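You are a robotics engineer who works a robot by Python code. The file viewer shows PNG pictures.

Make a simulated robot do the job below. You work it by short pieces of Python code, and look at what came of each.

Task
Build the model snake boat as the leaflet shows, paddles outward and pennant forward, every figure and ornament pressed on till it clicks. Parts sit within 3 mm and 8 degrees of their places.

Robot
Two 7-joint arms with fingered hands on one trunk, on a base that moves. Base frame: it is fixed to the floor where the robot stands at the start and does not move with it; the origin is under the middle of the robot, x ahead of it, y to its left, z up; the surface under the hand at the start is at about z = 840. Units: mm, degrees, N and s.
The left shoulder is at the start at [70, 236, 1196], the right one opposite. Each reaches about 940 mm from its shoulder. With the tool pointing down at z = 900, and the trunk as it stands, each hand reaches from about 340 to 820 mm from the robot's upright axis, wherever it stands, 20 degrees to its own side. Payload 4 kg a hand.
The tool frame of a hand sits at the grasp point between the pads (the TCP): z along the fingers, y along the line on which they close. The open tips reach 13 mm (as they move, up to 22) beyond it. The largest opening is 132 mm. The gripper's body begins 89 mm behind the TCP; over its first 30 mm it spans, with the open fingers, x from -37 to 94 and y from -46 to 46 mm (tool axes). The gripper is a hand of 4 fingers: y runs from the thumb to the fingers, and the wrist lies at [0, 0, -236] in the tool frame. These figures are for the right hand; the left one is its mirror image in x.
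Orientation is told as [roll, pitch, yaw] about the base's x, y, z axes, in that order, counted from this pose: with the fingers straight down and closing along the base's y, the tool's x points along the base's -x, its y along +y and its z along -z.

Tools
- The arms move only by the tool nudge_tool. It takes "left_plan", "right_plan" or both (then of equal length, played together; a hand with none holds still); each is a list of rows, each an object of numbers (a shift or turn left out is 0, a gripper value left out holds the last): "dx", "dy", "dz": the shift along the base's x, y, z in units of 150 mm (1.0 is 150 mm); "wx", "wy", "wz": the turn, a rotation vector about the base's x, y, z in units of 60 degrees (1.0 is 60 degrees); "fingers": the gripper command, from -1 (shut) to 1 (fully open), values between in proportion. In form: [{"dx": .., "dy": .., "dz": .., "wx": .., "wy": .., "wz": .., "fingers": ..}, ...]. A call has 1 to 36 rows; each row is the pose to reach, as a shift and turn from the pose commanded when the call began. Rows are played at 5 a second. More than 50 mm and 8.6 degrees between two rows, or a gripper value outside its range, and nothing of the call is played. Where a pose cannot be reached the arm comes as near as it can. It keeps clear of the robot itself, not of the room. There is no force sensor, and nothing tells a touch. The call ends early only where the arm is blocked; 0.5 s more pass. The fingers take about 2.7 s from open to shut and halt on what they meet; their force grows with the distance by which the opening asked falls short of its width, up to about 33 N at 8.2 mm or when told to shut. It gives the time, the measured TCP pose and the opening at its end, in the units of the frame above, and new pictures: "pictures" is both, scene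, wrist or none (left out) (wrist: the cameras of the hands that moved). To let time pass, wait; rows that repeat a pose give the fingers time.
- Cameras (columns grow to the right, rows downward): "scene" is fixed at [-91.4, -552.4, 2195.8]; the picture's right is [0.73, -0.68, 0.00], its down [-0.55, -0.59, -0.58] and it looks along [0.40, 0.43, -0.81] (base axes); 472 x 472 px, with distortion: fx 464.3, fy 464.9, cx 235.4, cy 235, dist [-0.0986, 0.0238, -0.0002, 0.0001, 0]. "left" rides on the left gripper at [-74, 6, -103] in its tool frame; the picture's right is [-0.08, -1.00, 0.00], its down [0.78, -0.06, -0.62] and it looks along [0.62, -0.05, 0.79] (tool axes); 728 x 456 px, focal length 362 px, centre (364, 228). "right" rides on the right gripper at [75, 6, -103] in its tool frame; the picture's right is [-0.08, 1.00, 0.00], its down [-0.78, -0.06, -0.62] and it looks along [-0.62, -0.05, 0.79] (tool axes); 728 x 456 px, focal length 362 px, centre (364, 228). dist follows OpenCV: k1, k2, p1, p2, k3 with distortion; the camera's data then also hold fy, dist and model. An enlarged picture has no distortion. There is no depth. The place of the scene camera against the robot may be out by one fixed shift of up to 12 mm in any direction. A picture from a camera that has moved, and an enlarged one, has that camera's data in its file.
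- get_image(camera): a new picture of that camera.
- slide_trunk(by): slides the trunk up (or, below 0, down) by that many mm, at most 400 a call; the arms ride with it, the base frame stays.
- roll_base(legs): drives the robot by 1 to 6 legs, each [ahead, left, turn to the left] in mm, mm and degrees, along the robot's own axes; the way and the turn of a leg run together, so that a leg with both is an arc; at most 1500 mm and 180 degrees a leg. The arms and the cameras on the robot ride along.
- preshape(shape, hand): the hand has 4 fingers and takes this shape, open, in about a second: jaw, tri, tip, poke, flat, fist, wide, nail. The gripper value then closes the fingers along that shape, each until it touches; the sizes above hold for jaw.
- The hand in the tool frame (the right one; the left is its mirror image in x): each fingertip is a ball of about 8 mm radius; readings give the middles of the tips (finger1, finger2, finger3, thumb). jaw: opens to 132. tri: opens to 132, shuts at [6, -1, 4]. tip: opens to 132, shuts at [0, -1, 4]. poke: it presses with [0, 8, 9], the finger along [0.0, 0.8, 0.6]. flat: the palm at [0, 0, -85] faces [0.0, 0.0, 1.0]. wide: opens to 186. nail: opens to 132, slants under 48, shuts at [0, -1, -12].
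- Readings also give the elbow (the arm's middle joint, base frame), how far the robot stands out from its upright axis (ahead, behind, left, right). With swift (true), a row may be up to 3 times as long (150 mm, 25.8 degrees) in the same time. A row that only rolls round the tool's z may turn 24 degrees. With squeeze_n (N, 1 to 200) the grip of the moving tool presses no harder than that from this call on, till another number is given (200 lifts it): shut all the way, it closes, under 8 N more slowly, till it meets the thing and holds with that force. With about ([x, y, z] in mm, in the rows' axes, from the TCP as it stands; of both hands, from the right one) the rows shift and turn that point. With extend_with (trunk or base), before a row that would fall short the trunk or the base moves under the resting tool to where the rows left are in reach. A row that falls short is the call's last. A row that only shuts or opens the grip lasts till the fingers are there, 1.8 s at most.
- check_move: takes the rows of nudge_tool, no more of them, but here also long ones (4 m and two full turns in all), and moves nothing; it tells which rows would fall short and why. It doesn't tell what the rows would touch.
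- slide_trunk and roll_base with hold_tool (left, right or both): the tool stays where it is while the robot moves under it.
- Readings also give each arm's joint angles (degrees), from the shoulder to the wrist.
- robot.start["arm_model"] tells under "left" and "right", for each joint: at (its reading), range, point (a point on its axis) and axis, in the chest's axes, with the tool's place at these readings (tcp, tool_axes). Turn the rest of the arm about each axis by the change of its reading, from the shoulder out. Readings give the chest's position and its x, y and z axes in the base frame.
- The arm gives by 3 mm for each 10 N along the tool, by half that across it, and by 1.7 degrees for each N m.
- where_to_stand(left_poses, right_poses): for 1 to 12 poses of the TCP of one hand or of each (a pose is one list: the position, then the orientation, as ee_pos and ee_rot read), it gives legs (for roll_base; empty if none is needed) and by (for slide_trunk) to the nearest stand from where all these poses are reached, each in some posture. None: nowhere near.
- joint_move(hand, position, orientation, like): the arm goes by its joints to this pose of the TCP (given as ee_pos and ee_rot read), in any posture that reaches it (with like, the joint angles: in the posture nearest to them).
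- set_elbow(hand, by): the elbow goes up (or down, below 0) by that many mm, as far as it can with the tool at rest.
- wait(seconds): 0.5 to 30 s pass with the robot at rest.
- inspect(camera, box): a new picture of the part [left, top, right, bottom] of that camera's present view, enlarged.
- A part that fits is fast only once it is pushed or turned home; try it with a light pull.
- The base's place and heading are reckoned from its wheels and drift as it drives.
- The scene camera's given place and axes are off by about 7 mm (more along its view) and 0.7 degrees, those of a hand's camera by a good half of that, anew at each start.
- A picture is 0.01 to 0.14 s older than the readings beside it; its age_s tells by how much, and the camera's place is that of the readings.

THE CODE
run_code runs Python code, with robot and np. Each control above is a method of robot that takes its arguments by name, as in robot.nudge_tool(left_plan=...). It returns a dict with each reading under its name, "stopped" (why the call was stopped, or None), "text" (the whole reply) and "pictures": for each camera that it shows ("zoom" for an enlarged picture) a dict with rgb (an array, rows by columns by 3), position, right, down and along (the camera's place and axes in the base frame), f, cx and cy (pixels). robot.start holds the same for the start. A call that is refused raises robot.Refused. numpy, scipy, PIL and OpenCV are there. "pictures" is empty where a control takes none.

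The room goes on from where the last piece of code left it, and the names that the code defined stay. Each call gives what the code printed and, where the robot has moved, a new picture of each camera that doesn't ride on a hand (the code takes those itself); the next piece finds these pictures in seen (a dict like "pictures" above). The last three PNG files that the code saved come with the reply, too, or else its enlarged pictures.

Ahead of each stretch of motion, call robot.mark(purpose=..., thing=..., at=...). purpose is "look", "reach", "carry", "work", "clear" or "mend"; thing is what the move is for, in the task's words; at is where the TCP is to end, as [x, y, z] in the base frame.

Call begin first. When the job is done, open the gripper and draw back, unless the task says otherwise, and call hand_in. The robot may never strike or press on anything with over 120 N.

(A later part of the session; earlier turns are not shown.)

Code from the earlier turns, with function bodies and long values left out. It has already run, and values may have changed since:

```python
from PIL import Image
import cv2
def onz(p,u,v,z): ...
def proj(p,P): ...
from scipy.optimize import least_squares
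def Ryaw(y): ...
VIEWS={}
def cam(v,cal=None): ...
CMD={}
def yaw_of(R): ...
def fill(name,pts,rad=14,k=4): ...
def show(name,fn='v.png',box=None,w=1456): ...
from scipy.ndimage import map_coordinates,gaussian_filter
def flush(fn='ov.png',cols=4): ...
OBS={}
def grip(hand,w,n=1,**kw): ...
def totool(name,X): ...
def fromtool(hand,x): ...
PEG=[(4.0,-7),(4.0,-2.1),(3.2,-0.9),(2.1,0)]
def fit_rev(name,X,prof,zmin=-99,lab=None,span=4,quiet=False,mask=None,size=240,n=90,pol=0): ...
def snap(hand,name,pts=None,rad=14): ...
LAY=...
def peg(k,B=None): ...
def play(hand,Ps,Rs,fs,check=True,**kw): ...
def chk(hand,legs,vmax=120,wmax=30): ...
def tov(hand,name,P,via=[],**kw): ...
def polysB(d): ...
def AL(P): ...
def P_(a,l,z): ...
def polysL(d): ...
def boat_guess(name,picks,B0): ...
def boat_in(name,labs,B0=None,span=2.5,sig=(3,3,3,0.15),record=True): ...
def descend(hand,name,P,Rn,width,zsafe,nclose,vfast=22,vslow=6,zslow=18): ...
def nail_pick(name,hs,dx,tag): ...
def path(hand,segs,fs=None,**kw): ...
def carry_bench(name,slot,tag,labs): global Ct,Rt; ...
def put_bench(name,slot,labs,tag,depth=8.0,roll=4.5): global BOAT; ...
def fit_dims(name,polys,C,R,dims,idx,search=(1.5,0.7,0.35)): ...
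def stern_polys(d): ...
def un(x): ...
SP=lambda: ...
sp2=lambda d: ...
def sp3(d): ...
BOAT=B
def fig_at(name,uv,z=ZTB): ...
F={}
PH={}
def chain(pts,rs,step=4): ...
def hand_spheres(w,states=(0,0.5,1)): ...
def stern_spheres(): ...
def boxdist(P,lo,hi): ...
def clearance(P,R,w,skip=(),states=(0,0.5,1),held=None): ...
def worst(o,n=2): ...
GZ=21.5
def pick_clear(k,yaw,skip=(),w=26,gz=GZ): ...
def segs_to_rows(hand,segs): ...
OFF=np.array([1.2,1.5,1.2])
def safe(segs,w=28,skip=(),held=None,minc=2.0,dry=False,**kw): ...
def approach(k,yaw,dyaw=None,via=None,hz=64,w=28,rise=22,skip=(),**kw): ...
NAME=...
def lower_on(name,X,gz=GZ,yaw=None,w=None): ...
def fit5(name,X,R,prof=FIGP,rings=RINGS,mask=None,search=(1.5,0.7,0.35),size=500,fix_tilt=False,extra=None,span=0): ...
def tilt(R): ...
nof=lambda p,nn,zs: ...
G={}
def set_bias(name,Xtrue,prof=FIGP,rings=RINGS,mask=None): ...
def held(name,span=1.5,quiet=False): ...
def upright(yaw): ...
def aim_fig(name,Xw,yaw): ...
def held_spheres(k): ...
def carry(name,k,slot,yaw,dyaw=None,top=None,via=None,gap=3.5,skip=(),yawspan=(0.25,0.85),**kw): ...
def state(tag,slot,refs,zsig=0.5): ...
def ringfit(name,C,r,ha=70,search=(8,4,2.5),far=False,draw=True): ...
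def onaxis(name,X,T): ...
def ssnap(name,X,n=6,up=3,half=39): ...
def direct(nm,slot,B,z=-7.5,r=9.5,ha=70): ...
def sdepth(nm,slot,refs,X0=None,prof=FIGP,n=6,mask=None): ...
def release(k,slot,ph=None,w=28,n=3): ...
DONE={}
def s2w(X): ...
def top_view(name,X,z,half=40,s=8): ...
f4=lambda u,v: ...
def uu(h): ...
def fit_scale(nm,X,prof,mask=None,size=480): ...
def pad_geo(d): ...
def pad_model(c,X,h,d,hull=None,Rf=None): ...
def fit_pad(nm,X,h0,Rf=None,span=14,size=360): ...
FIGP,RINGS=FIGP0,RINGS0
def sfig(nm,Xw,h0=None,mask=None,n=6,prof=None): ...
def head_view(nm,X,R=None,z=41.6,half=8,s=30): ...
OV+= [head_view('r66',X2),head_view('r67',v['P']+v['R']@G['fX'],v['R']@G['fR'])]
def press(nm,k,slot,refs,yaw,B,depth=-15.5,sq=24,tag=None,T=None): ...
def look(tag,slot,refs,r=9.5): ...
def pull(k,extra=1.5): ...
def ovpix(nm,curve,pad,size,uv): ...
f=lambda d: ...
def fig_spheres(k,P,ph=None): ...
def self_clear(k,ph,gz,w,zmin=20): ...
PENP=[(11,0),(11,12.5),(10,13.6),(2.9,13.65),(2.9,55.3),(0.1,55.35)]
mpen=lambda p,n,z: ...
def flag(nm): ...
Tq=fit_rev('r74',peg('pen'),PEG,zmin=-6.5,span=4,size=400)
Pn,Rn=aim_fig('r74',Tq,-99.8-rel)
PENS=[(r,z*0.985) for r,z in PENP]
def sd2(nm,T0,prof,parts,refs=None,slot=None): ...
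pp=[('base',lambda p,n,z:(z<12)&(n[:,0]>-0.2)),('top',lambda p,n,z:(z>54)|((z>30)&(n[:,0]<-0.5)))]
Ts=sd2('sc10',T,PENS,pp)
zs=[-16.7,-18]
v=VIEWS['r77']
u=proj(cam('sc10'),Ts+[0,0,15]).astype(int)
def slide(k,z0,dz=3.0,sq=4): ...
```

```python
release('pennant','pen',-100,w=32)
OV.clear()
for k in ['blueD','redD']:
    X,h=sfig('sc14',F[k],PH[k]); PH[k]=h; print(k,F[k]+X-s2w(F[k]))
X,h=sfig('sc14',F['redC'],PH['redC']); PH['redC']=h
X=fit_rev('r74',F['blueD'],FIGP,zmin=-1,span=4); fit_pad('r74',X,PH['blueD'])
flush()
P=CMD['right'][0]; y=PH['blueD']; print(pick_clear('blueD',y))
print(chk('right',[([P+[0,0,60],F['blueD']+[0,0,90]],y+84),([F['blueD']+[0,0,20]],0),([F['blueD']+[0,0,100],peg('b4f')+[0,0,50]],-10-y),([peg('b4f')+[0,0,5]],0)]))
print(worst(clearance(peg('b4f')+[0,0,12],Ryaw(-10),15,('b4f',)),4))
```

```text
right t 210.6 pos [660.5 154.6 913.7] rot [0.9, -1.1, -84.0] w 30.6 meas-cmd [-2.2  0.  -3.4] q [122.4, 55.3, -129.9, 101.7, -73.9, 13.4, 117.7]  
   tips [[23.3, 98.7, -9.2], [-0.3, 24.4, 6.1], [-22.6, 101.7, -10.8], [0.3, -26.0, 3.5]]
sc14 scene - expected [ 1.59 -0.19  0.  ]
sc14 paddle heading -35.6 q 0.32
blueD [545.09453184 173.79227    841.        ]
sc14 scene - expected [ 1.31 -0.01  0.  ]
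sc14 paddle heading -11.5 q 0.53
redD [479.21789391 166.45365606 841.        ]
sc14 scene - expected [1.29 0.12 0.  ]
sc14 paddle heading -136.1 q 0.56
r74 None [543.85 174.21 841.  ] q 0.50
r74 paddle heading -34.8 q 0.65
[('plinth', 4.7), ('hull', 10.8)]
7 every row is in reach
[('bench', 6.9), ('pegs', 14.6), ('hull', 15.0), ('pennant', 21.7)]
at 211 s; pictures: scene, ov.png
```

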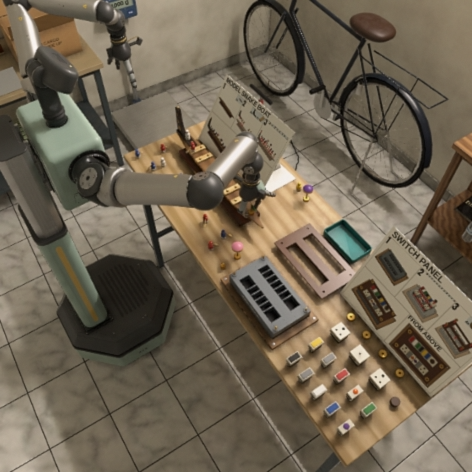

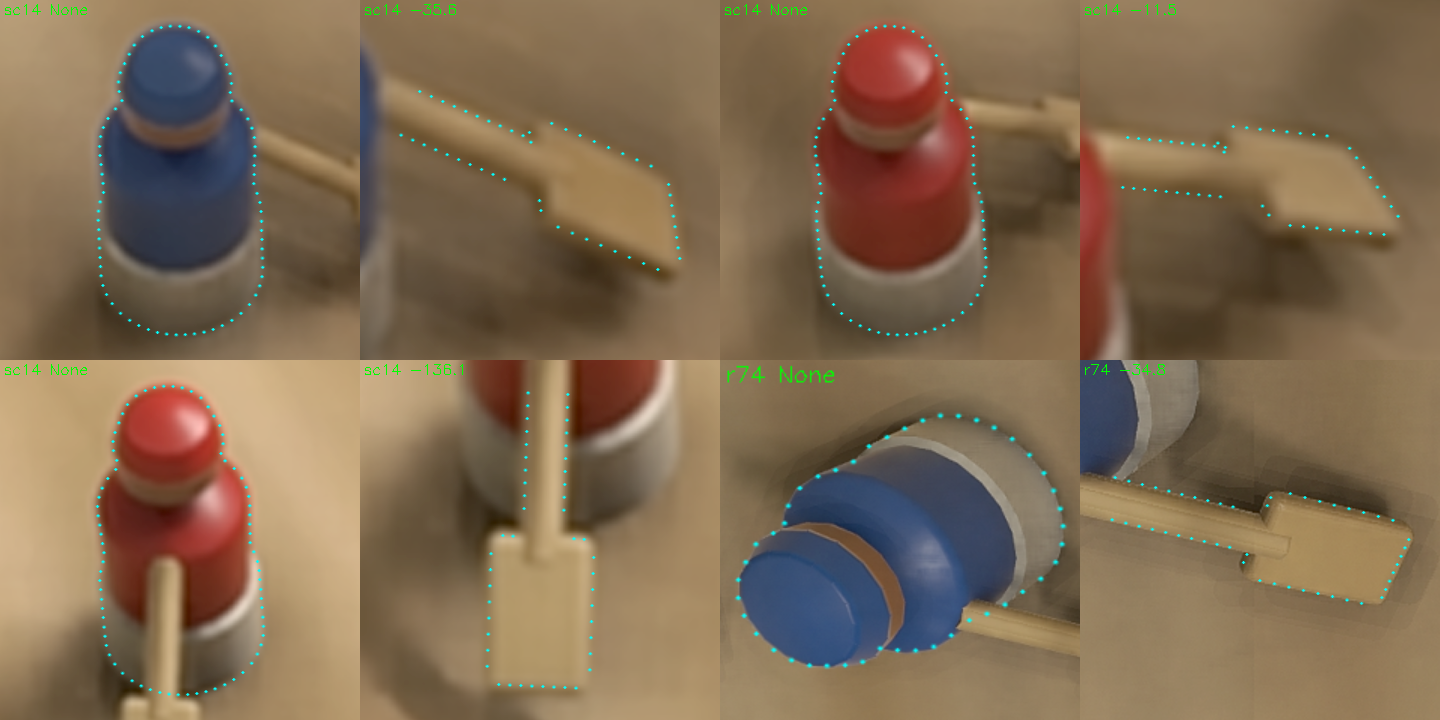

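```python
PH['blueD']=-35.2; F['blueD']=np.array([543.9,174.2,841]); y=-26
print(pick_clear('blueD',y),worst(clearance(peg('b4f')+[0,0,12],Ryaw(y+25.4),15,('b4f',)),4))
approach('blueD',y,dyaw=y+84,rise=60,via=[np.array([610,162,985.]),np.array([556,172,955.])],yawspan=(0.35,0.92),wspan=0.5)
def hover(nm,k,prof=None,rad=40):
    snap('right',nm,[F[k]+[0,0,20]],rad=rad); OV.clear()
    X=fit_rev(nm,F[k],FIGP if prof is None else prof,zmin=-1,size=480); print('moved',(X-F[k]).round(1)); F[k]=X; return X
X=hover('r79','blueD'); flush(); show('r79')
```

```text
[('redC', 2.2), ('plinth', 15.3)] [('bench', 6.9), ('pegs', 7.3), ('hull', 15.0), ('pennant', 26.2)]
rows 15 clear [('pennant', 3.8), ('hull', 5.3), ('pegs', 11.9)]
right t 214.1 pos [543.7 174.7 904.5] rot [-0.1, 0.0, -26.0] w 26.6 meas-cmd [-1.4 -1.  -1.7] q [134.5, 70.5, -137.8, 125.7, -78.0, 8.0, 67.7]  
r79 None [543.17 173.08 841.  ] q 0.35
moved [-0.7 -1.1  0. ]
at 214 s; pictures: scene, ov.png, v.png
```

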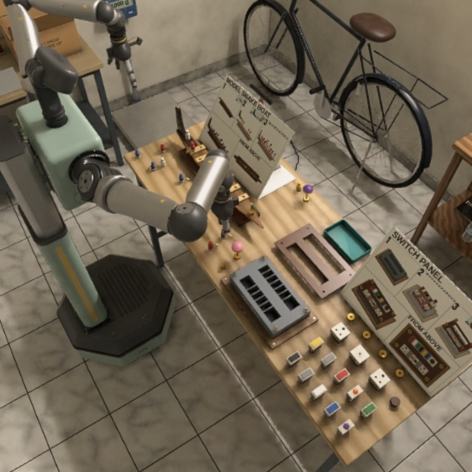

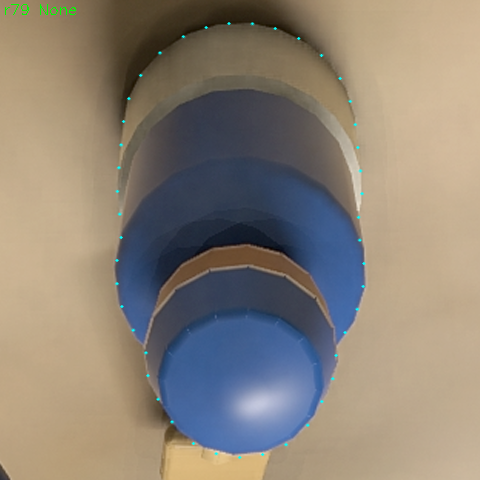

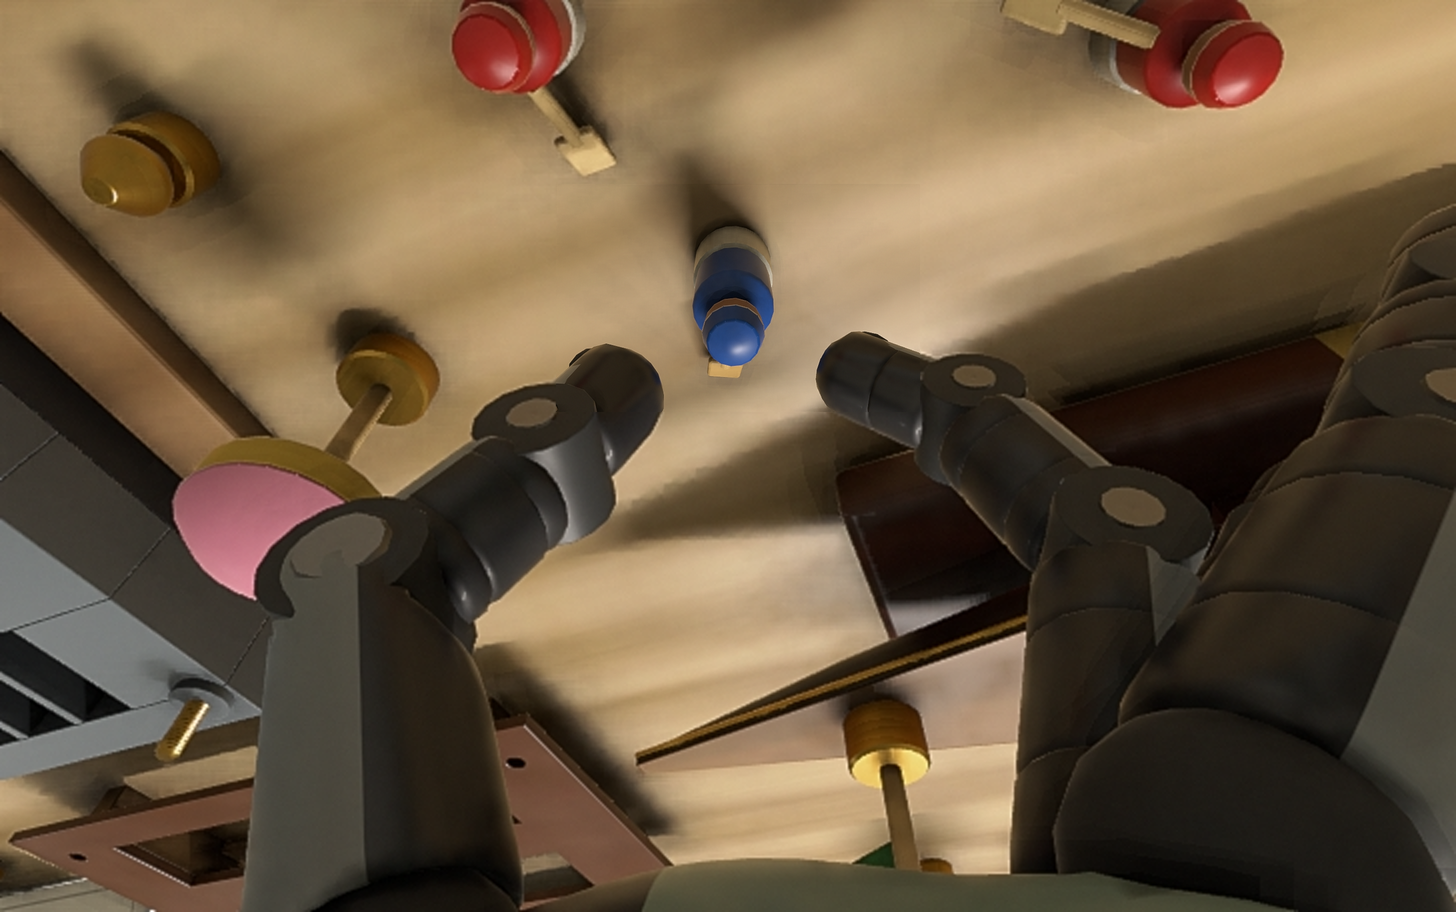

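```python
fill('r79',[F['finial']+[0,0,12],F['pink']+[0,0,10],F['pink']+[0,0,60],F['redC']+[0,0,20]],rad=30)
for y in (-29,-31,-33): print(y,worst(clearance(F['blueD']+[0,0,GZ],Ryaw(y),27,('blueD',)),3))
def down(nm,nm2,k,yaw,prof=None,rings=None,mask=None,gz=GZ):
    prof=FIGP if prof is None else prof; rings=RINGS if rings is None else rings
    lower_on(nm,F[k],gz=gz,yaw=yaw)
    snap('right',nm2,[F[k]+[0,0,20]],rad=30); OV.clear()
    X2=fit_rev(nm2,F[k],prof,zmin=-1,size=400); F[k]=X2; set_bias(nm2,X2,prof,rings,mask=nof if mask is None else mask); return totool(nm2,X2)
t=down('r79','r80','blueD',-31)
if abs(t[0])<1.6 and abs(t[1]+1.3)<2:
    grip('right',0,n=4,squeeze_n=18); snap('right','r81',[F['blueD']+[0,0,20]],rad=30); held('r81')
    v=VIEWS['r81']; OV+=[head_view('r80',F['blueD']),head_view('r81',v['P']+v['R']@G['fX'],v['R']@G['fR'])]
flush(cols=5)
```

```text
-29 [('redC', 6.6), ('plinth', 12.1), ('redD', 14.7)]
-31 [('plinth', 9.7), ('redC', 9.8), ('redD', 14.0)]
-33 [('plinth', 7.5), ('redC', 12.7), ('redD', 13.3)]
right t 215.5 pos [545.6 173.6 863. ] rot [-0.1, 0.0, -30.9] w 26.6 meas-cmd [-0.5 -1.5 -1.4] q [125.3, 70.7, -135.8, 123.8, -74.1, 2.5, 71.4]  
r80 None [543.68 173.23 841.  ] q 0.76
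bias [ 0.01  0.01 -0.29] [-0.76  0.38] at [ 0.48 -0.93 21.95]
right t 217.6 pos [545.9 173.6 863.3] rot [0.0, 0.0, -30.9] w 13.8 meas-cmd [-0.2 -1.5 -1.1] q [125.4, 70.7, -135.8, 123.8, -74.1, 2.5, 71.4]  
   tips [[22.9, 84.9, 0.2], [0.2, 14.2, 5.3], [-23.0, 83.6, 1.8], [-0.2, -15.1, 3.1]]
r81 held at [ 0.73 -0.4  20.52] axis tilt (tool x,y) [-0.27  1.64] q 0.45 world [544.03 173.88 842.69]
at 218 s; pictures: scene
```

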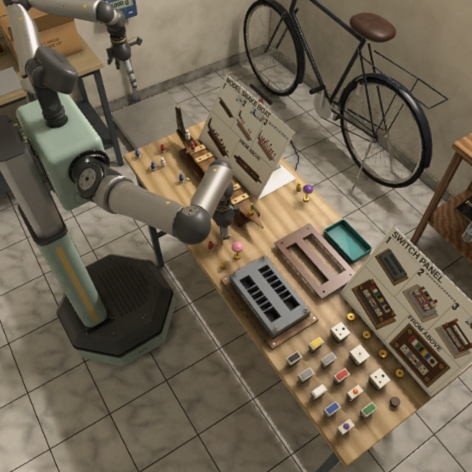

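```python
def phase(nm,X,R=None,draw=True):
    """direction of the head's 16-gon corners (mod 22.5) from the far outline of the cap"""
    R=np.eye(3) if R is None else R; c=cam(nm); o=R.T@(c['position']-X); a0=np.degrees(np.arctan2(o[1],o[0]))+180
    th=np.radians(np.linspace(a0-62,a0+62,125)); rs=np.arange(4.2,6.6,0.02)
    P=X+np.stack([np.cos(th)[:,None]*rs,np.sin(th)[:,None]*rs,np.full((len(th),len(rs)),41.6)],-1)@R.T
    uv=proj(c,P.reshape(-1,3)); u0,v0=(uv.min(0)-12).astype(int); u1,v1=(uv.max(0)+12).astype(int)
    sub=gaussian_filter(np.sqrt(c['rgb'][v0:v1,u0:u1].astype(float)+4),(1,1,0))
    val=np.stack([map_coordinates(sub[...,i],[uv[:,1]-v0,uv[:,0]-u0],order=1).reshape(P.shape[:2]) for i in range(3)],-1)
    g=np.linalg.norm(val[:,4:]-val[:,:-4],axis=2); w=np.maximum(g-0.6*g.max(1,keepdims=True),0); r=(w*rs[2:-2]).sum(1)/w.sum(1)
    t=th-th.mean(); best=[]
    for ph in np.arange(0,22.5,0.25):
        d=(np.degrees(th)-ph)%22.5-11.25; poly=5.3*np.cos(np.radians(11.25))/np.cos(np.radians(d))
        A_=np.stack([t**i for i in range(5)],1); e=r-poly; e=e-A_@np.linalg.lstsq(A_,e,rcond=None)[0]; best.append((np.minimum(np.abs(e),0.1).mean(),ph))
    b=min(best); ex=R@uu(b[1]); hd=np.degrees(np.arctan2(ex[1],ex[0]))%22.5
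    print(nm,'corner heading mod 22.5: %.1f  fit %.3f (worst %.3f)'%(hd,b[0],max(best)[0])); return hd
def hphase(nm,near):
    v=VIEWS[nm]; hd=phase(nm,v['P']+v['R']@G['fX'],v['R']@G['fR']); h=near+(hd-near+11.25)%22.5-11.25; print('   paddle %.1f rel to tool %.1f'%(h,h-yaw_of(v['R']))); return h-yaw_of(v['R'])
phase('r79',F['blueD']+[-0.5,-0.15,0]); phase('r80',F['blueD']); print(-35.2%22.5)
rel=hphase('r81',-35.2); phase('r66',np.array([537.99,514.6,841])); print(160.3%22.5)
v=VIEWS['r81']; OV.clear(); OV+=[head_view('r80',F['blueD']),head_view('r81',v['P']+v['R']@G['fX'],v['R']@G['fR'])]; flush()
```

```text
r79 corner heading mod 22.5: 10.0  fit 0.026 (worst 0.052)
r80 corner heading mod 22.5: 9.0  fit 0.020 (worst 0.046)
9.799999999999997
r81 corner heading mod 22.5: 7.7  fit 0.008 (worst 0.051)
   paddle -37.3 rel to tool -6.4
r66 corner heading mod 22.5: 2.8  fit 0.023 (worst 0.048)
2.8000000000000114
at 218 s; pictures: ov.png
```

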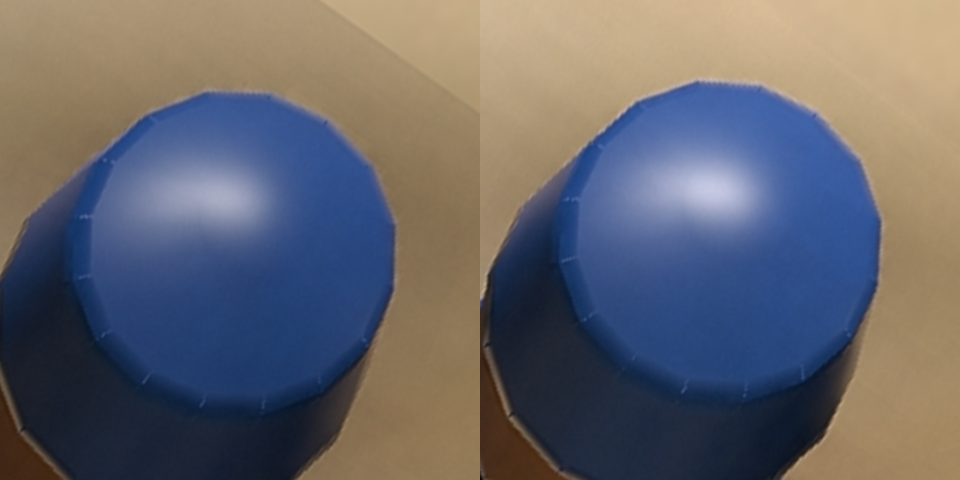

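```python
G['ph']=rel+180; yp=-9.8-rel
carry('r81','blueD','b4f',yp,top=975,via=[np.array([600,210,965.])])
def aim(nm,slot,refs):
    snap('right',nm,[fromtool('right',G['X']-[0,0,20])]+[peg(k) for k in refs],rad=20); OV.clear(); held(nm)
    c=cam(nm); B=boat_in(nm,refs,span=3.5); v=VIEWS[nm]; print('fig - peg',(v['P']+v['R']@G['X']-peg(slot,B)).round(2)); return B
refs=['b4n','b3n','b3f']
B=aim('r82','b4f',refs); rel=hphase('r82',-9.8); flush(); show('r82')
```

```text
rows 13 clear [('bench', 5.3), ('plinth', 10.2), ('redC', 11.2)]
right t 220.6 pos [691.9 223.5 939.3] rot [1.6, -0.3, -3.8] w 13.8 meas-cmd [-1.9 -1.  -1.7] q [122.6, 45.9, -128.0, 100.5, -71.2, 19.9, 45.7]  
r82 held at [ 0.69 -0.46 20.49] axis tilt (tool x,y) [-0.34  1.63] q 0.55 world [691.6  223.92 918.88]
r82 boat [698.92 378.59 915.37  -9.75] d [-1.76 -0.42 -0.37  0.05] {'b4n': 0.2, 'b3n': 0.3, 'b3f': 0.1}
fig - peg [1.2  1.14 3.51]
r82 corner heading mod 22.5: 13.2  fit 0.041 (worst 0.060)
   paddle -9.3 rel to tool -5.6
at 221 s; pictures: scene, ov.png, v.png
```

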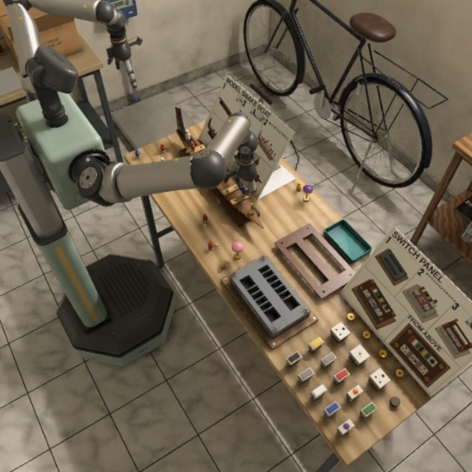

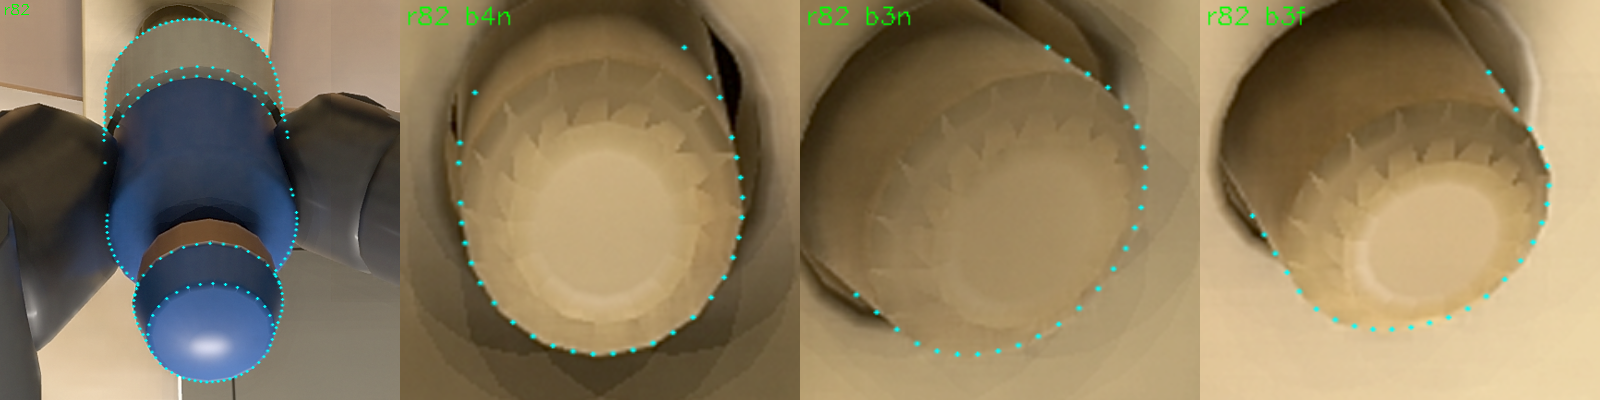

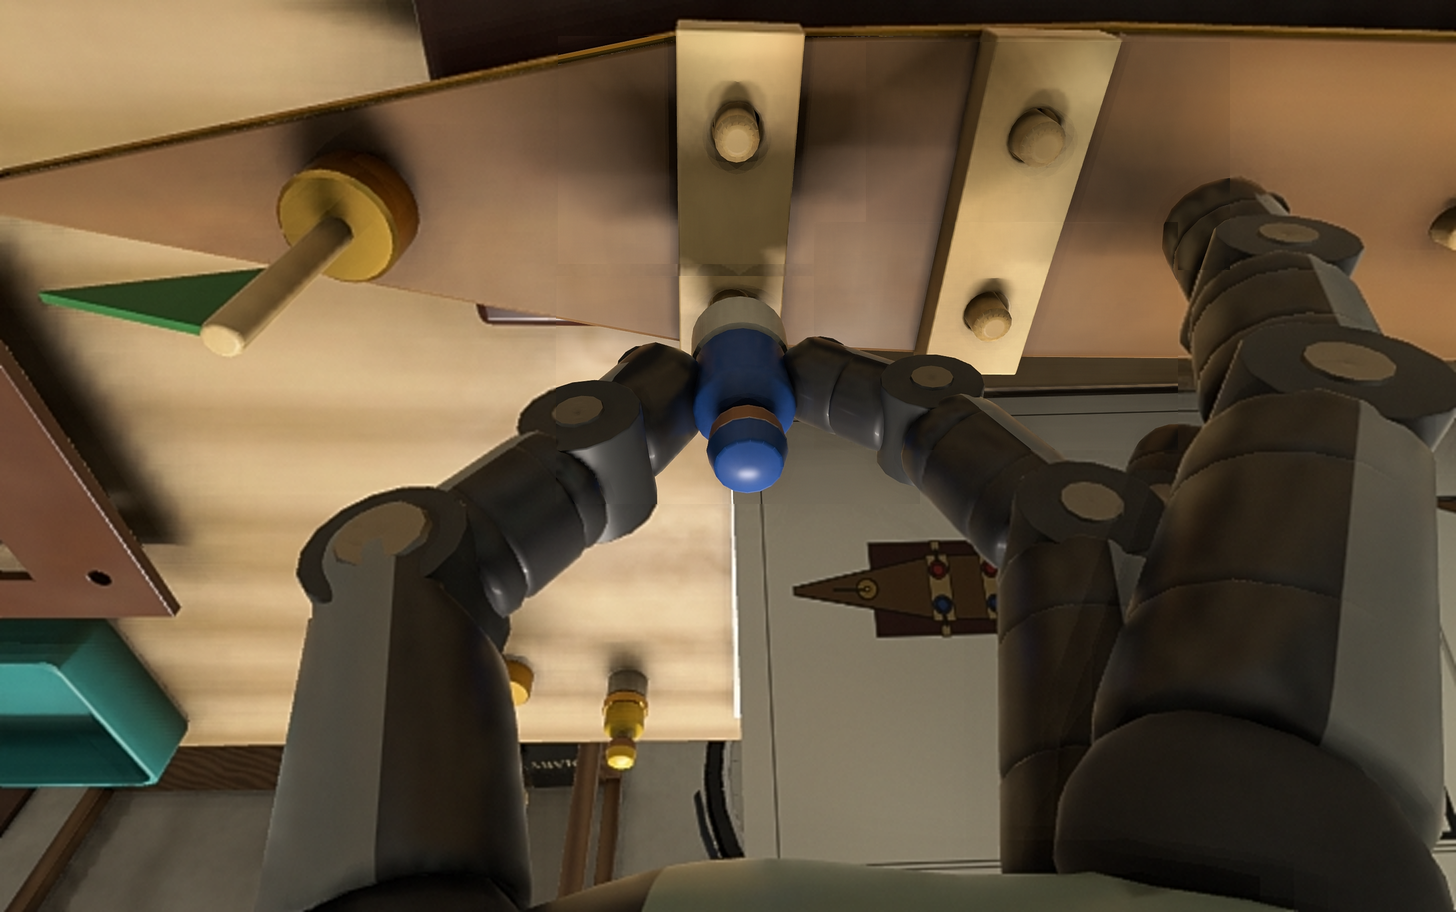

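```python
yp=-9.8+6.0
press('r82','blueD','b4f',refs,yp,B,depth=-17.5,sq=28)
def look2(tag,slot,refs,r=9.5):
    OV.clear(); B=look(tag,slot,refs,r); zc=(CMD['right'][0]-G['P0'])[2]; print('   force ~%.0f N'%((G['d']-(G['X0z']-G['X'][2])-zc)/0.3)); return B
B=look2('r83','b4f',refs); flush()
```

```text
right t 222.5 pos [692.2 221.7 927.6] rot [1.5, -0.9, -3.7] w 14.8 meas-cmd [-0.4 -1.6  7.6] q [120.9, 46.4, -128.0, 100.4, -70.0, 18.3, 45.6]  
r83 held at [ 0.76 -0.1  18.62] axis tilt (tool x,y) [-0.3   2.32] q 0.53 world [691.25 222.33 908.61]
r83 boat [699.56 378.15 915.63  -9.74] d [ 0.64 -0.43  0.26  0.01] {'b4n': 0.6, 'b3n': 0.4, 'b3f': 0.6}
   figure - peg [ 0.18 -0.01 -7.02] depth on axis -6.71 cmd depth -17.5
   bottom edge: depth -6.69 r 9.45 lat 0.01 q 0.03
   force ~29 N
at 222 s; pictures: scene, ov.png
```

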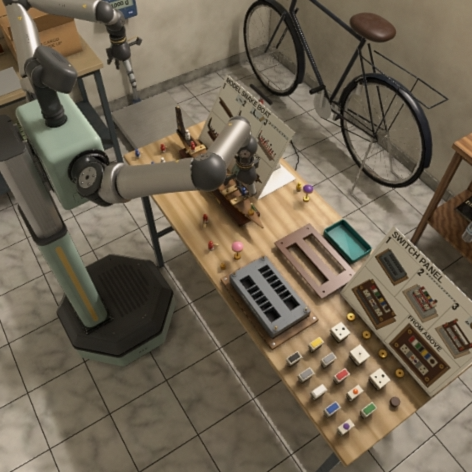

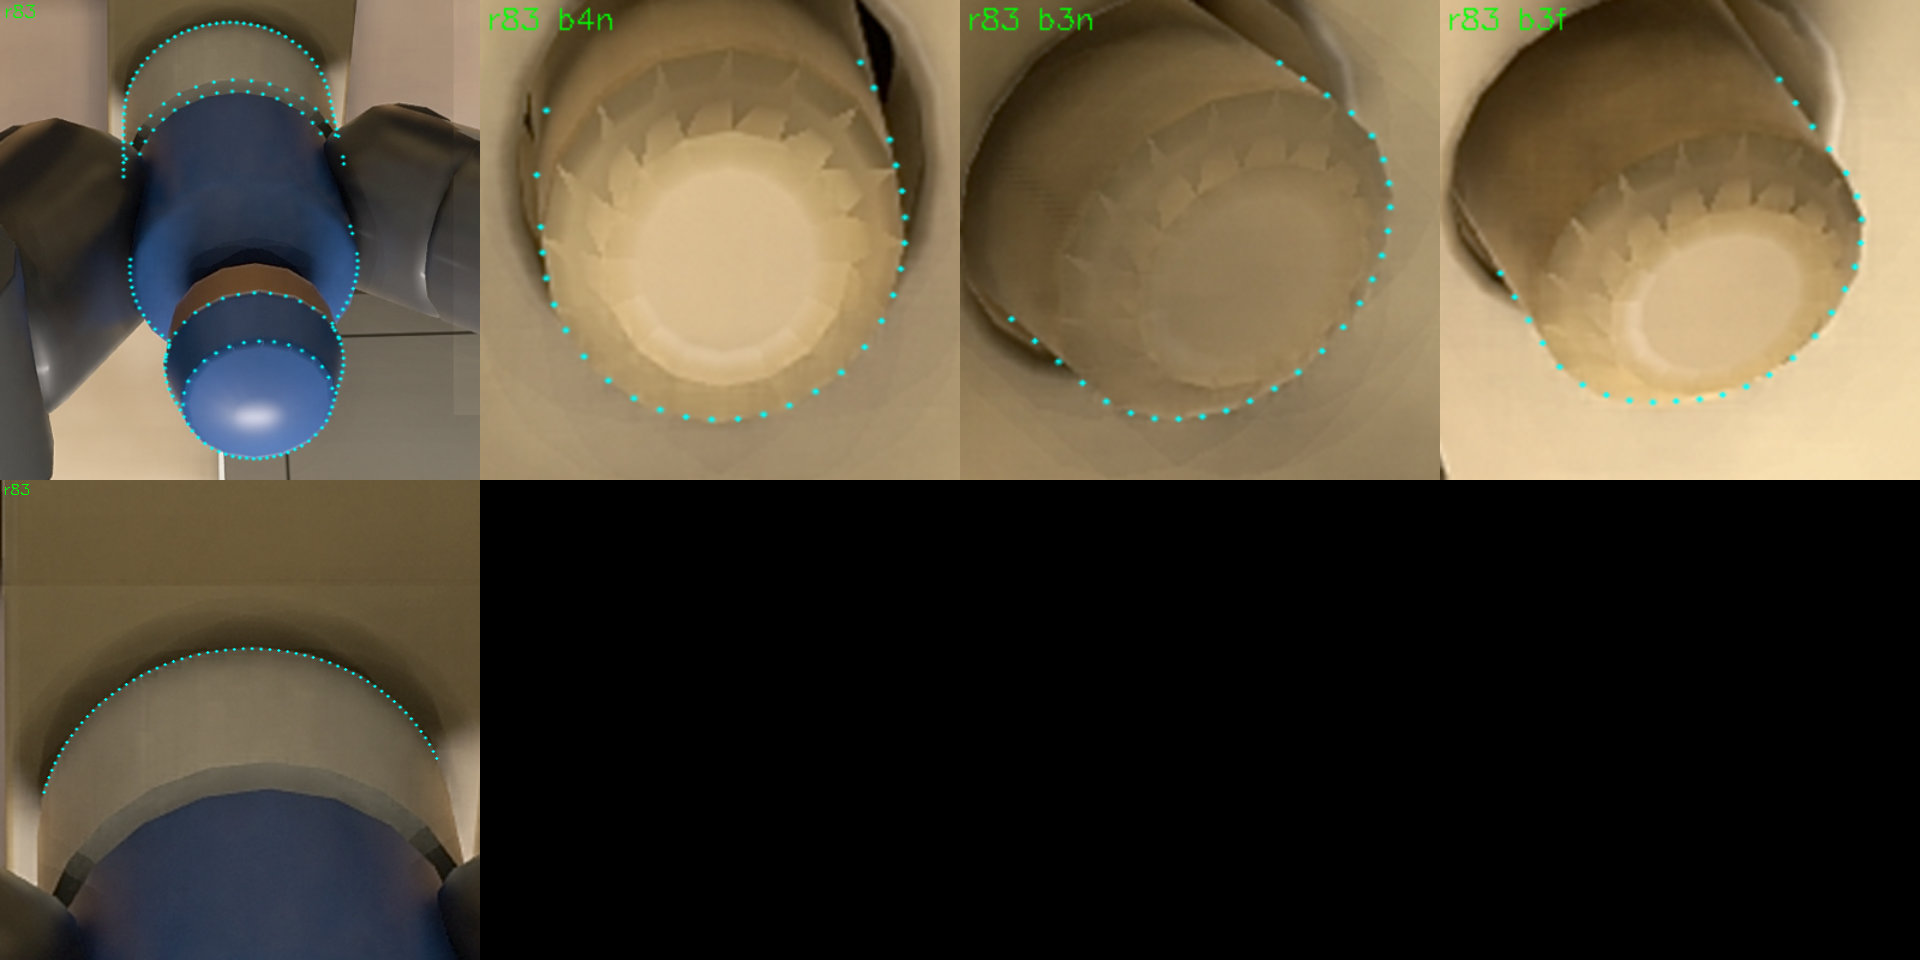

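```python
def test(k,tag,slot,refs,r=9.5,dz=3.5):
    zn=G['d']-(G['X0z']-G['X'][2]); z1=G['X'][2]; d1=G['d']
    robot.mark(purpose='work',thing=NAME[k],at=[float(q) for q in G['P0']-OFF+[0,0,zn+dz]])
    slide(k,zn,dz=dz); G['fX']=G['fX']+[0,0,dz*0.9]; G['X']=G['X']+[0,0,dz*0.9]
    OV.clear(); look(tag,slot,refs,r); print('   tips slid %.1f, part rose %.1f'%(G['X'][2]-z1,G['d']-d1))
test('blueD','r84','b4f',refs); hphase('r84',-9.8); OV.clear()
```

```text
right t 223.0 pos [691.5 222.6 926.8] rot [1.7, -0.6, -3.6] w 14.7 meas-cmd [-1.1 -0.7 -1.8] q [121.1, 46.4, -127.9, 100.4, -70.5, 18.7, 45.5]  
right t 224.1 pos [691.3 222.4 931.1] rot [1.6, -0.5, -3.6] w 12.5 meas-cmd [-1.3 -0.9 -1. ] q [121.3, 46.5, -127.8, 100.6, -70.7, 18.8, 45.6]  
r84 held at [ 0.54 -0.29 21.24] axis tilt (tool x,y) [-0.35  1.55] q 0.51 world [691.09 222.95 909.54]
r84 boat [699.39 378.77 916.67  -9.75] d [0.47 0.19 1.3  0.  ] {'b4n': 0.5, 'b3n': 0.6, 'b3f': 0.5}
   figure - peg [ 0.22 -0.01 -7.13] depth on axis -6.74 cmd depth -5.38
   bottom edge: depth -6.64 r 9.45 lat -0.02 q 0.08
   tips slid 2.6, part rose -0.1
r84 corner heading mod 22.5: 13.2  fit 0.037 (worst 0.056)
   paddle -9.3 rel to tool -5.6
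at 224 s; pictures: scene, 1054_zoom.png, 1055_zoom.png, 1056_zoom.png
```

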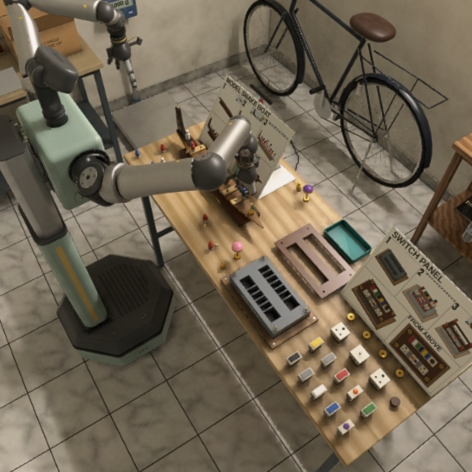

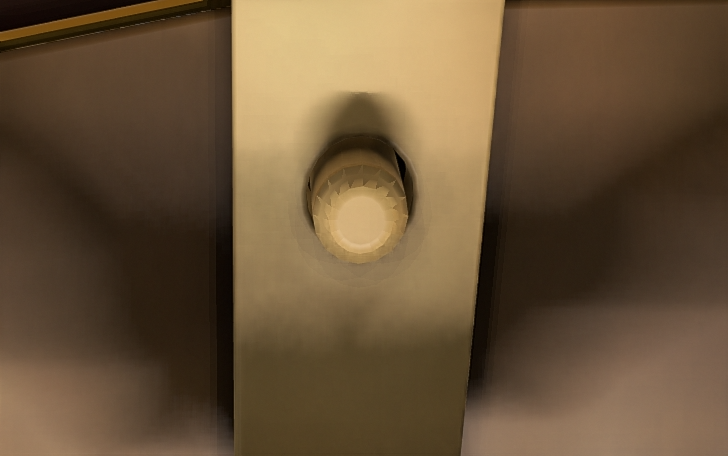

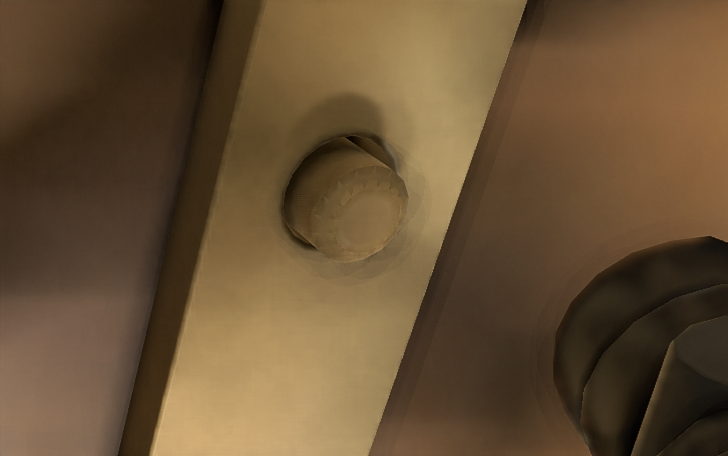

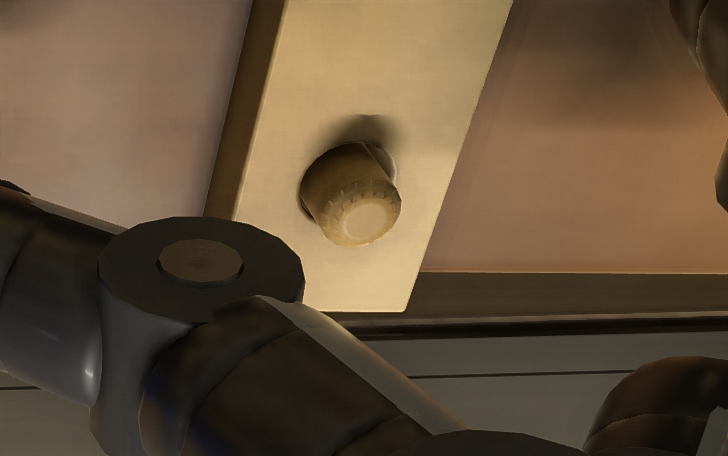

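```python
release('blueD','b4f',-9.3)
y=44; print(pick_clear('redC',y),worst(clearance(peg('b4n')+[0,0,12],Ryaw(-10),15,('b4n',)),4))
P=CMD['right'][0]; print(chk('right',[([P+[0,0,46],F['redC']+[0,0,90]],y+4),([F['redC']+[0,0,20]],0),([F['redC']+[0,0,100],peg('b4n')+[0,0,50]],-10-y),([peg('b4n')+[0,0,5]],0)]))
approach('redC',y,rise=44,via=[np.array([620,250,980.]),np.array([555,268,950.])],yawspan=(0.3,0.92))
X=hover('r85','redC'); h=fit_pad('r85',X,PH['redC'],size=480); phase('r85',X); print(h%22.5); flush()
```

```text
right t 225.9 pos [690.8 221.3 930.8] rot [1.6, -0.5, -3.6] w 26.5 meas-cmd [-1.8 -2.  -1.3] q [121.4, 46.5, -127.8, 100.6, -70.8, 18.8, 45.5]  
   tips [[23.5, 99.9, -8.7], [-0.1, 22.3, 6.3], [-23.0, 101.9, -11.1], [0.3, -23.0, 3.4]]
[('hull', 47.9), ('bench', 48.3)] [('bench', 6.9), ('pegs', 14.3), ('hull', 15.0), ('blueD', 20.5)]
7 every row is in reach
rows 12 clear [('blueD', 2.5), ('pegs', 14.1), ('redC', 15.3)]
right t 228.6 pos [543.8 271.7 906.7] rot [0.1, 0.3, 44.0] w 26.9 meas-cmd [-0.6 -1.   0.5] q [126.7, 57.8, -129.5, 134.6, -71.9, 8.2, 18.9]  
r85 None [543.89 270.19 841.  ] q 0.29
moved [ 0.7 -1.   0. ]
r85 paddle heading -136.4 q 0.64
r85 corner heading mod 22.5: 20.8  fit 0.008 (worst 0.050)
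21.103502365469495
at 229 s; pictures: scene, ov.png
```

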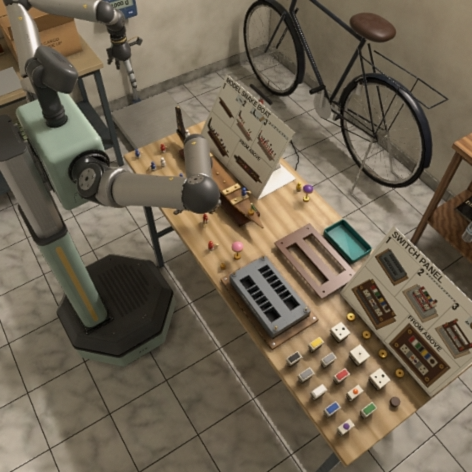

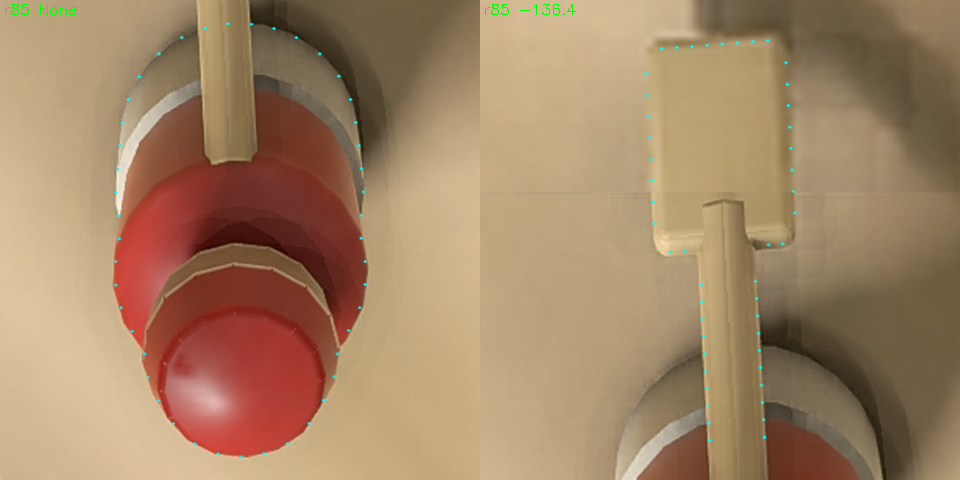

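```python
PH['redC']=-136.5
def take(nm,nm2,nm3,k,yaw,**kw):
    t=down(nm,nm2,k,yaw,**kw)
    if abs(t[0])<1.8 and abs(t[1]+1.3)<2.2:
        grip('right',0,n=4,squeeze_n=18); snap('right',nm3,[F[k]+[0,0,20]],rad=30); held(nm3)
        return hphase(nm3,PH[k]) if PH.get(k) is not None else None
    print('NOT CENTRED',t)
rel=take('r85','r86','r87','redC',43.5); OV[:]=OV[-1:]; flush()
```

```text
right t 230.1 pos [544.  270.8 861.7] rot [-0.4, -0.2, 43.6] w 26.9 meas-cmd [-0.2 -1.4 -0.9] q [118.3, 58.1, -129.4, 133.0, -69.2, 0.3, 17.9]  
r86 None [543.63 269.44 841.  ] q 0.75
bias [-0.09  0.01 -0.49] [-0.63 -0.63] at [ 0.9 -1.2 20.3]
right t 231.8 pos [544.1 270.7 861.8] rot [-0.4, -0.4, 43.5] w 13.3 meas-cmd [-0.1 -1.5 -0.8] q [118.4, 58.2, -129.4, 133.0, -69.2, 0.3, 17.9]  
   tips [[22.9, 90.2, -1.6], [-0.2, 13.9, 4.5], [-23.1, 87.7, -1.4], [0.7, -16.0, 2.3]]
r87 held at [ 1.19 -1.09 19.13] axis tilt (tool x,y) [-0.16  2.19] q 0.42 world [543.51 269.29 842.35]
r87 corner heading mod 22.5: 22.2  fit 0.007 (worst 0.049)
   paddle -135.3 rel to tool -178.8
at 232 s; pictures: scene, ov.png
```

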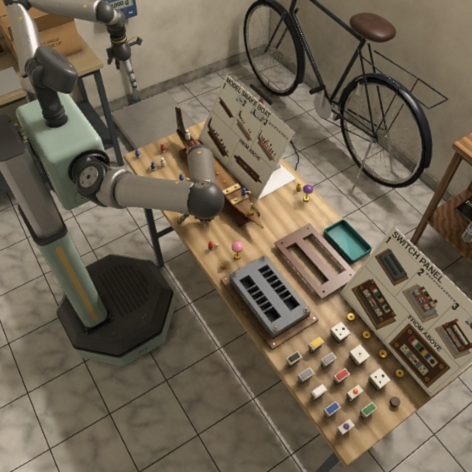

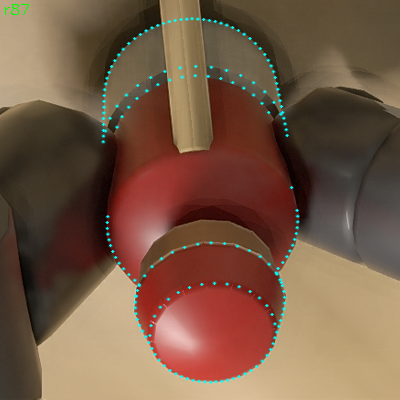

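```python
def refinfo(k):
    if k in LAY: return np.array(LAY[k],float),PEG,-6.5
    return np.array(LAY[DONE[k]],float)+[0,0,-6.8],{'pennant':PENP}.get(k,FIGP),-1
def boat_in(name,labs,B0=None,span=2.5,sig=(3,3,3,0.15),record=True):
    B0=BOAT if B0 is None else B0; c=cam(name); ob={}; n0=len(OV); I={k:refinfo(k) for k in labs}; W_={k:(1.0 if k in LAY else 2.5) for k in labs}
    for k in labs: ob[k]=proj(c,fit_rev(name,peg(I[k][0],B0),I[k][1],zmin=I[k][2],span=span,quiet=True))
    def solve(ls):
        f=lambda B:np.r_[np.concatenate([(proj(c,peg(I[k][0],B))-ob[k])/W_[k] for k in ls]),(B-B0)/sig]
        s=least_squares(f,B0); return least_squares(f,s.x,loss='cauchy',f_scale=1.5)
    s=solve(labs); del OV[n0:]
    for k in labs:
        X=peg(I[k][0],s.x); e=np.linalg.norm(proj(c,X)-ob[k])/W_[k]
        X0=X if e>2.5 else onz(c,*ob[k],X[2])
        ob[k]=proj(c,fit_rev(name,X0,I[k][1],zmin=I[k][2],lab=k,span=0,quiet=True)); OBS.pop((name,k),None)
    s=solve(labs); r_={k:np.linalg.norm(proj(c,peg(I[k][0],s.x))-ob[k]) for k in labs}
    print(name,'boat',s.x.round(2),'d',(s.x-B0).round(2),{k:round(float(e),1) for k,e in r_.items()}); return s.x
def refpts(refs): return [peg(k) if k in LAY else F[k]+[0,0,20] for k in refs]
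def aim(nm,slot,refs):
    snap('right',nm,[fromtool('right',G['X']-[0,0,20])]+refpts(refs),rad=26); OV.clear(); held(nm)
    B=boat_in(nm,refs,span=3.5); v=VIEWS[nm]; print('fig - peg',(v['P']+v['R']@G['X']-peg(slot,B)).round(2)); return B
def state(tag,slot,refs,zsig=0.5):
    snap('right',tag,[fromtool('right',G['X']-[0,0,20])]+refpts(refs),rad=26); held(tag)
    B=boat_in(tag,refs,G['B'],span=2,sig=(3,3,zsig,0.05)); v=VIEWS[tag]; e=v['P']+v['R']@G['X']-peg(slot,B)
    c=cam(tag); d=v['P']+v['R']@G['X']-c['position']; T=peg(slot,B); h=(T-c['position'])[:2]; s=(h@h)/(d[:2]@h)
    print('   figure - peg',e.round(2),'depth on axis',round((c['position']+d*s-T)[2],2),'cmd depth',round((CMD['right'][0]-G['P0'])[2],2)); return B
G['ph']=rel+180; yp=170.2-rel-360
carry('r87','redC','b4n',yp,top=972,via=[np.array([600,250,962.])])
refs=['b3n','pennant']
B=aim('r88','b4n',refs); flush(); show('r88',w=1100)
```

```text
rows 14 clear [('bench', 5.3), ('hull', 14.0), ('blueD', 17.2)]
right t 234.9 pos [657.2 229.2 938.2] rot [2.6, 0.0, -10.9] w 13.2 meas-cmd [-1.7 -1.8 -1.4] q [122.2, 52.0, -123.9, 108.2, -74.6, 17.2, 55.3]  
r88 held at [ 1.37 -1.1  18.73] axis tilt (tool x,y) [-0.09  2.21] q 0.53 world [655.76 230.09 918.99]
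r88 boat [698.82 379.12 914.77  -9.81] d [-1.86  0.11 -0.97 -0.01] {'b3n': 0.0, 'pennant': 0.0}
fig - peg [1.09 0.64 4.22]
at 235 s; pictures: scene, ov.png, v.png
```

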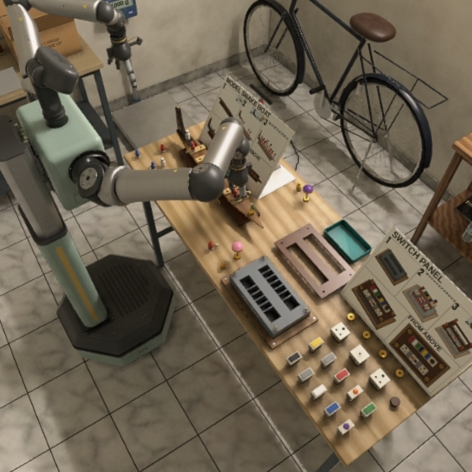

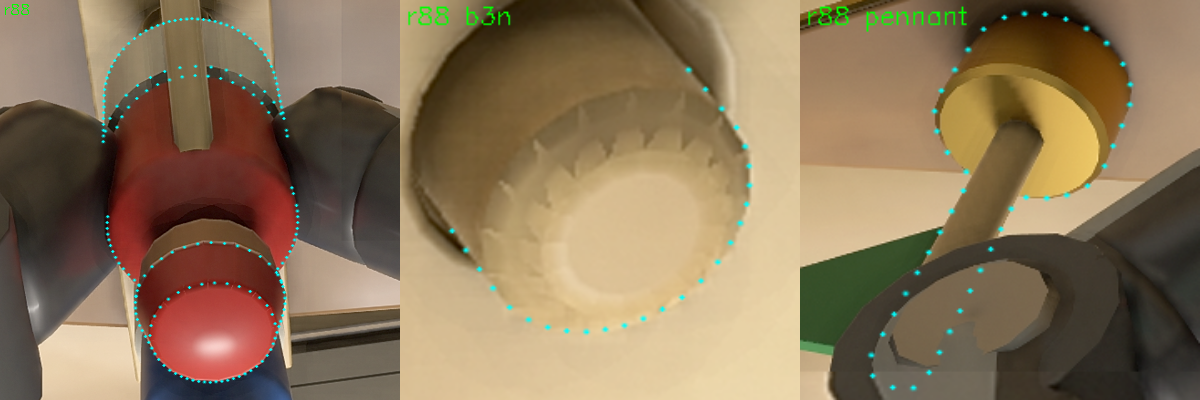

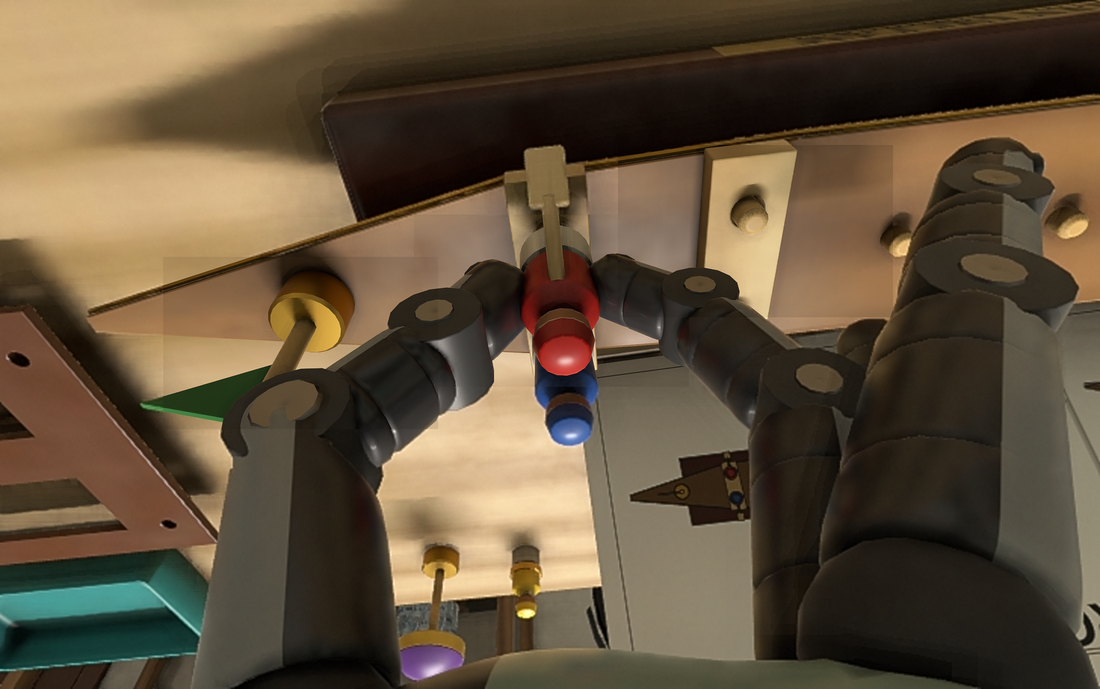

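```python
def tiny(): 
    OV[:]=OV[:1]; flush()
def seat(nm,t1,t2,k,slot,refs,yaw,B,near=None,r=9.5,depth=-17.5):
    press(nm,k,slot,refs,yaw,B,depth=depth,sq=28); look2(t1,slot,refs,r)
    if G['d']>-5.8: print('NOT DOWN'); flush(); return
    test(k,t2,slot,refs,r)
    if near is not None: hphase(t2,near)
    tiny()
seat('r88','r89','r90','redC','b4n',refs,yp,B,170.2)
```

```text
right t 236.7 pos [658.7 229.7 926.1] rot [1.9, -0.6, -11.1] w 13.7 meas-cmd [ 0.9 -0.7  8.2] q [120.5, 51.9, -124.0, 108.3, -73.5, 15.1, 55.6]  
r89 held at [ 1.63 -0.99 17.58] axis tilt (tool x,y) [-0.49  2.  ] q 0.45 world [655.82 229.46 908.8 ]
r89 boat [700.03 379.18 915.88  -9.82] d [ 1.21  0.06  1.11 -0.  ] {'b3n': 0.2, 'pennant': 1.0}
   figure - peg [-0.05 -0.05 -7.08] depth on axis -7.15 cmd depth -17.5
   bottom edge: depth -6.74 r 9.45 lat -0.05 q 0.04
   force ~31 N
right t 237.3 pos [656.1 229.1 927.5] rot [1.9, -0.2, -11.0] w 13.5 meas-cmd [-1.7 -1.3  0.4] q [120.7, 51.9, -123.8, 108.5, -74.0, 15.4, 55.7]  
right t 238.4 pos [657.6 229.5 929.2] rot [1.9, -0.2, -11.1] w 11.9 meas-cmd [-0.2 -0.9 -1.4] q [120.8, 51.9, -123.6, 108.5, -74.3, 15.6, 55.7]  
r90 held at [ 1.3  -1.23 19.82] axis tilt (tool x,y) [-0.17  1.87] q 0.47 world [655.74 229.45 908.64]
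r90 boat [700.04 379.19 915.63  -9.82] d [ 1.22  0.07  0.86 -0.01] {'b3n': 0.2, 'pennant': 1.5}
   figure - peg [-0.13 -0.08 -6.99] depth on axis -7.19 cmd depth -4.74
   bottom edge: depth -6.71 r 9.47 lat -0.12 q 0.04
   tips slid 2.2, part rose 0.1
r90 corner heading mod 22.5: 12.6  fit 0.016 (worst 0.054)
   paddle 170.1 rel to tool 181.1
at 238 s; pictures: scene, ov.png
```

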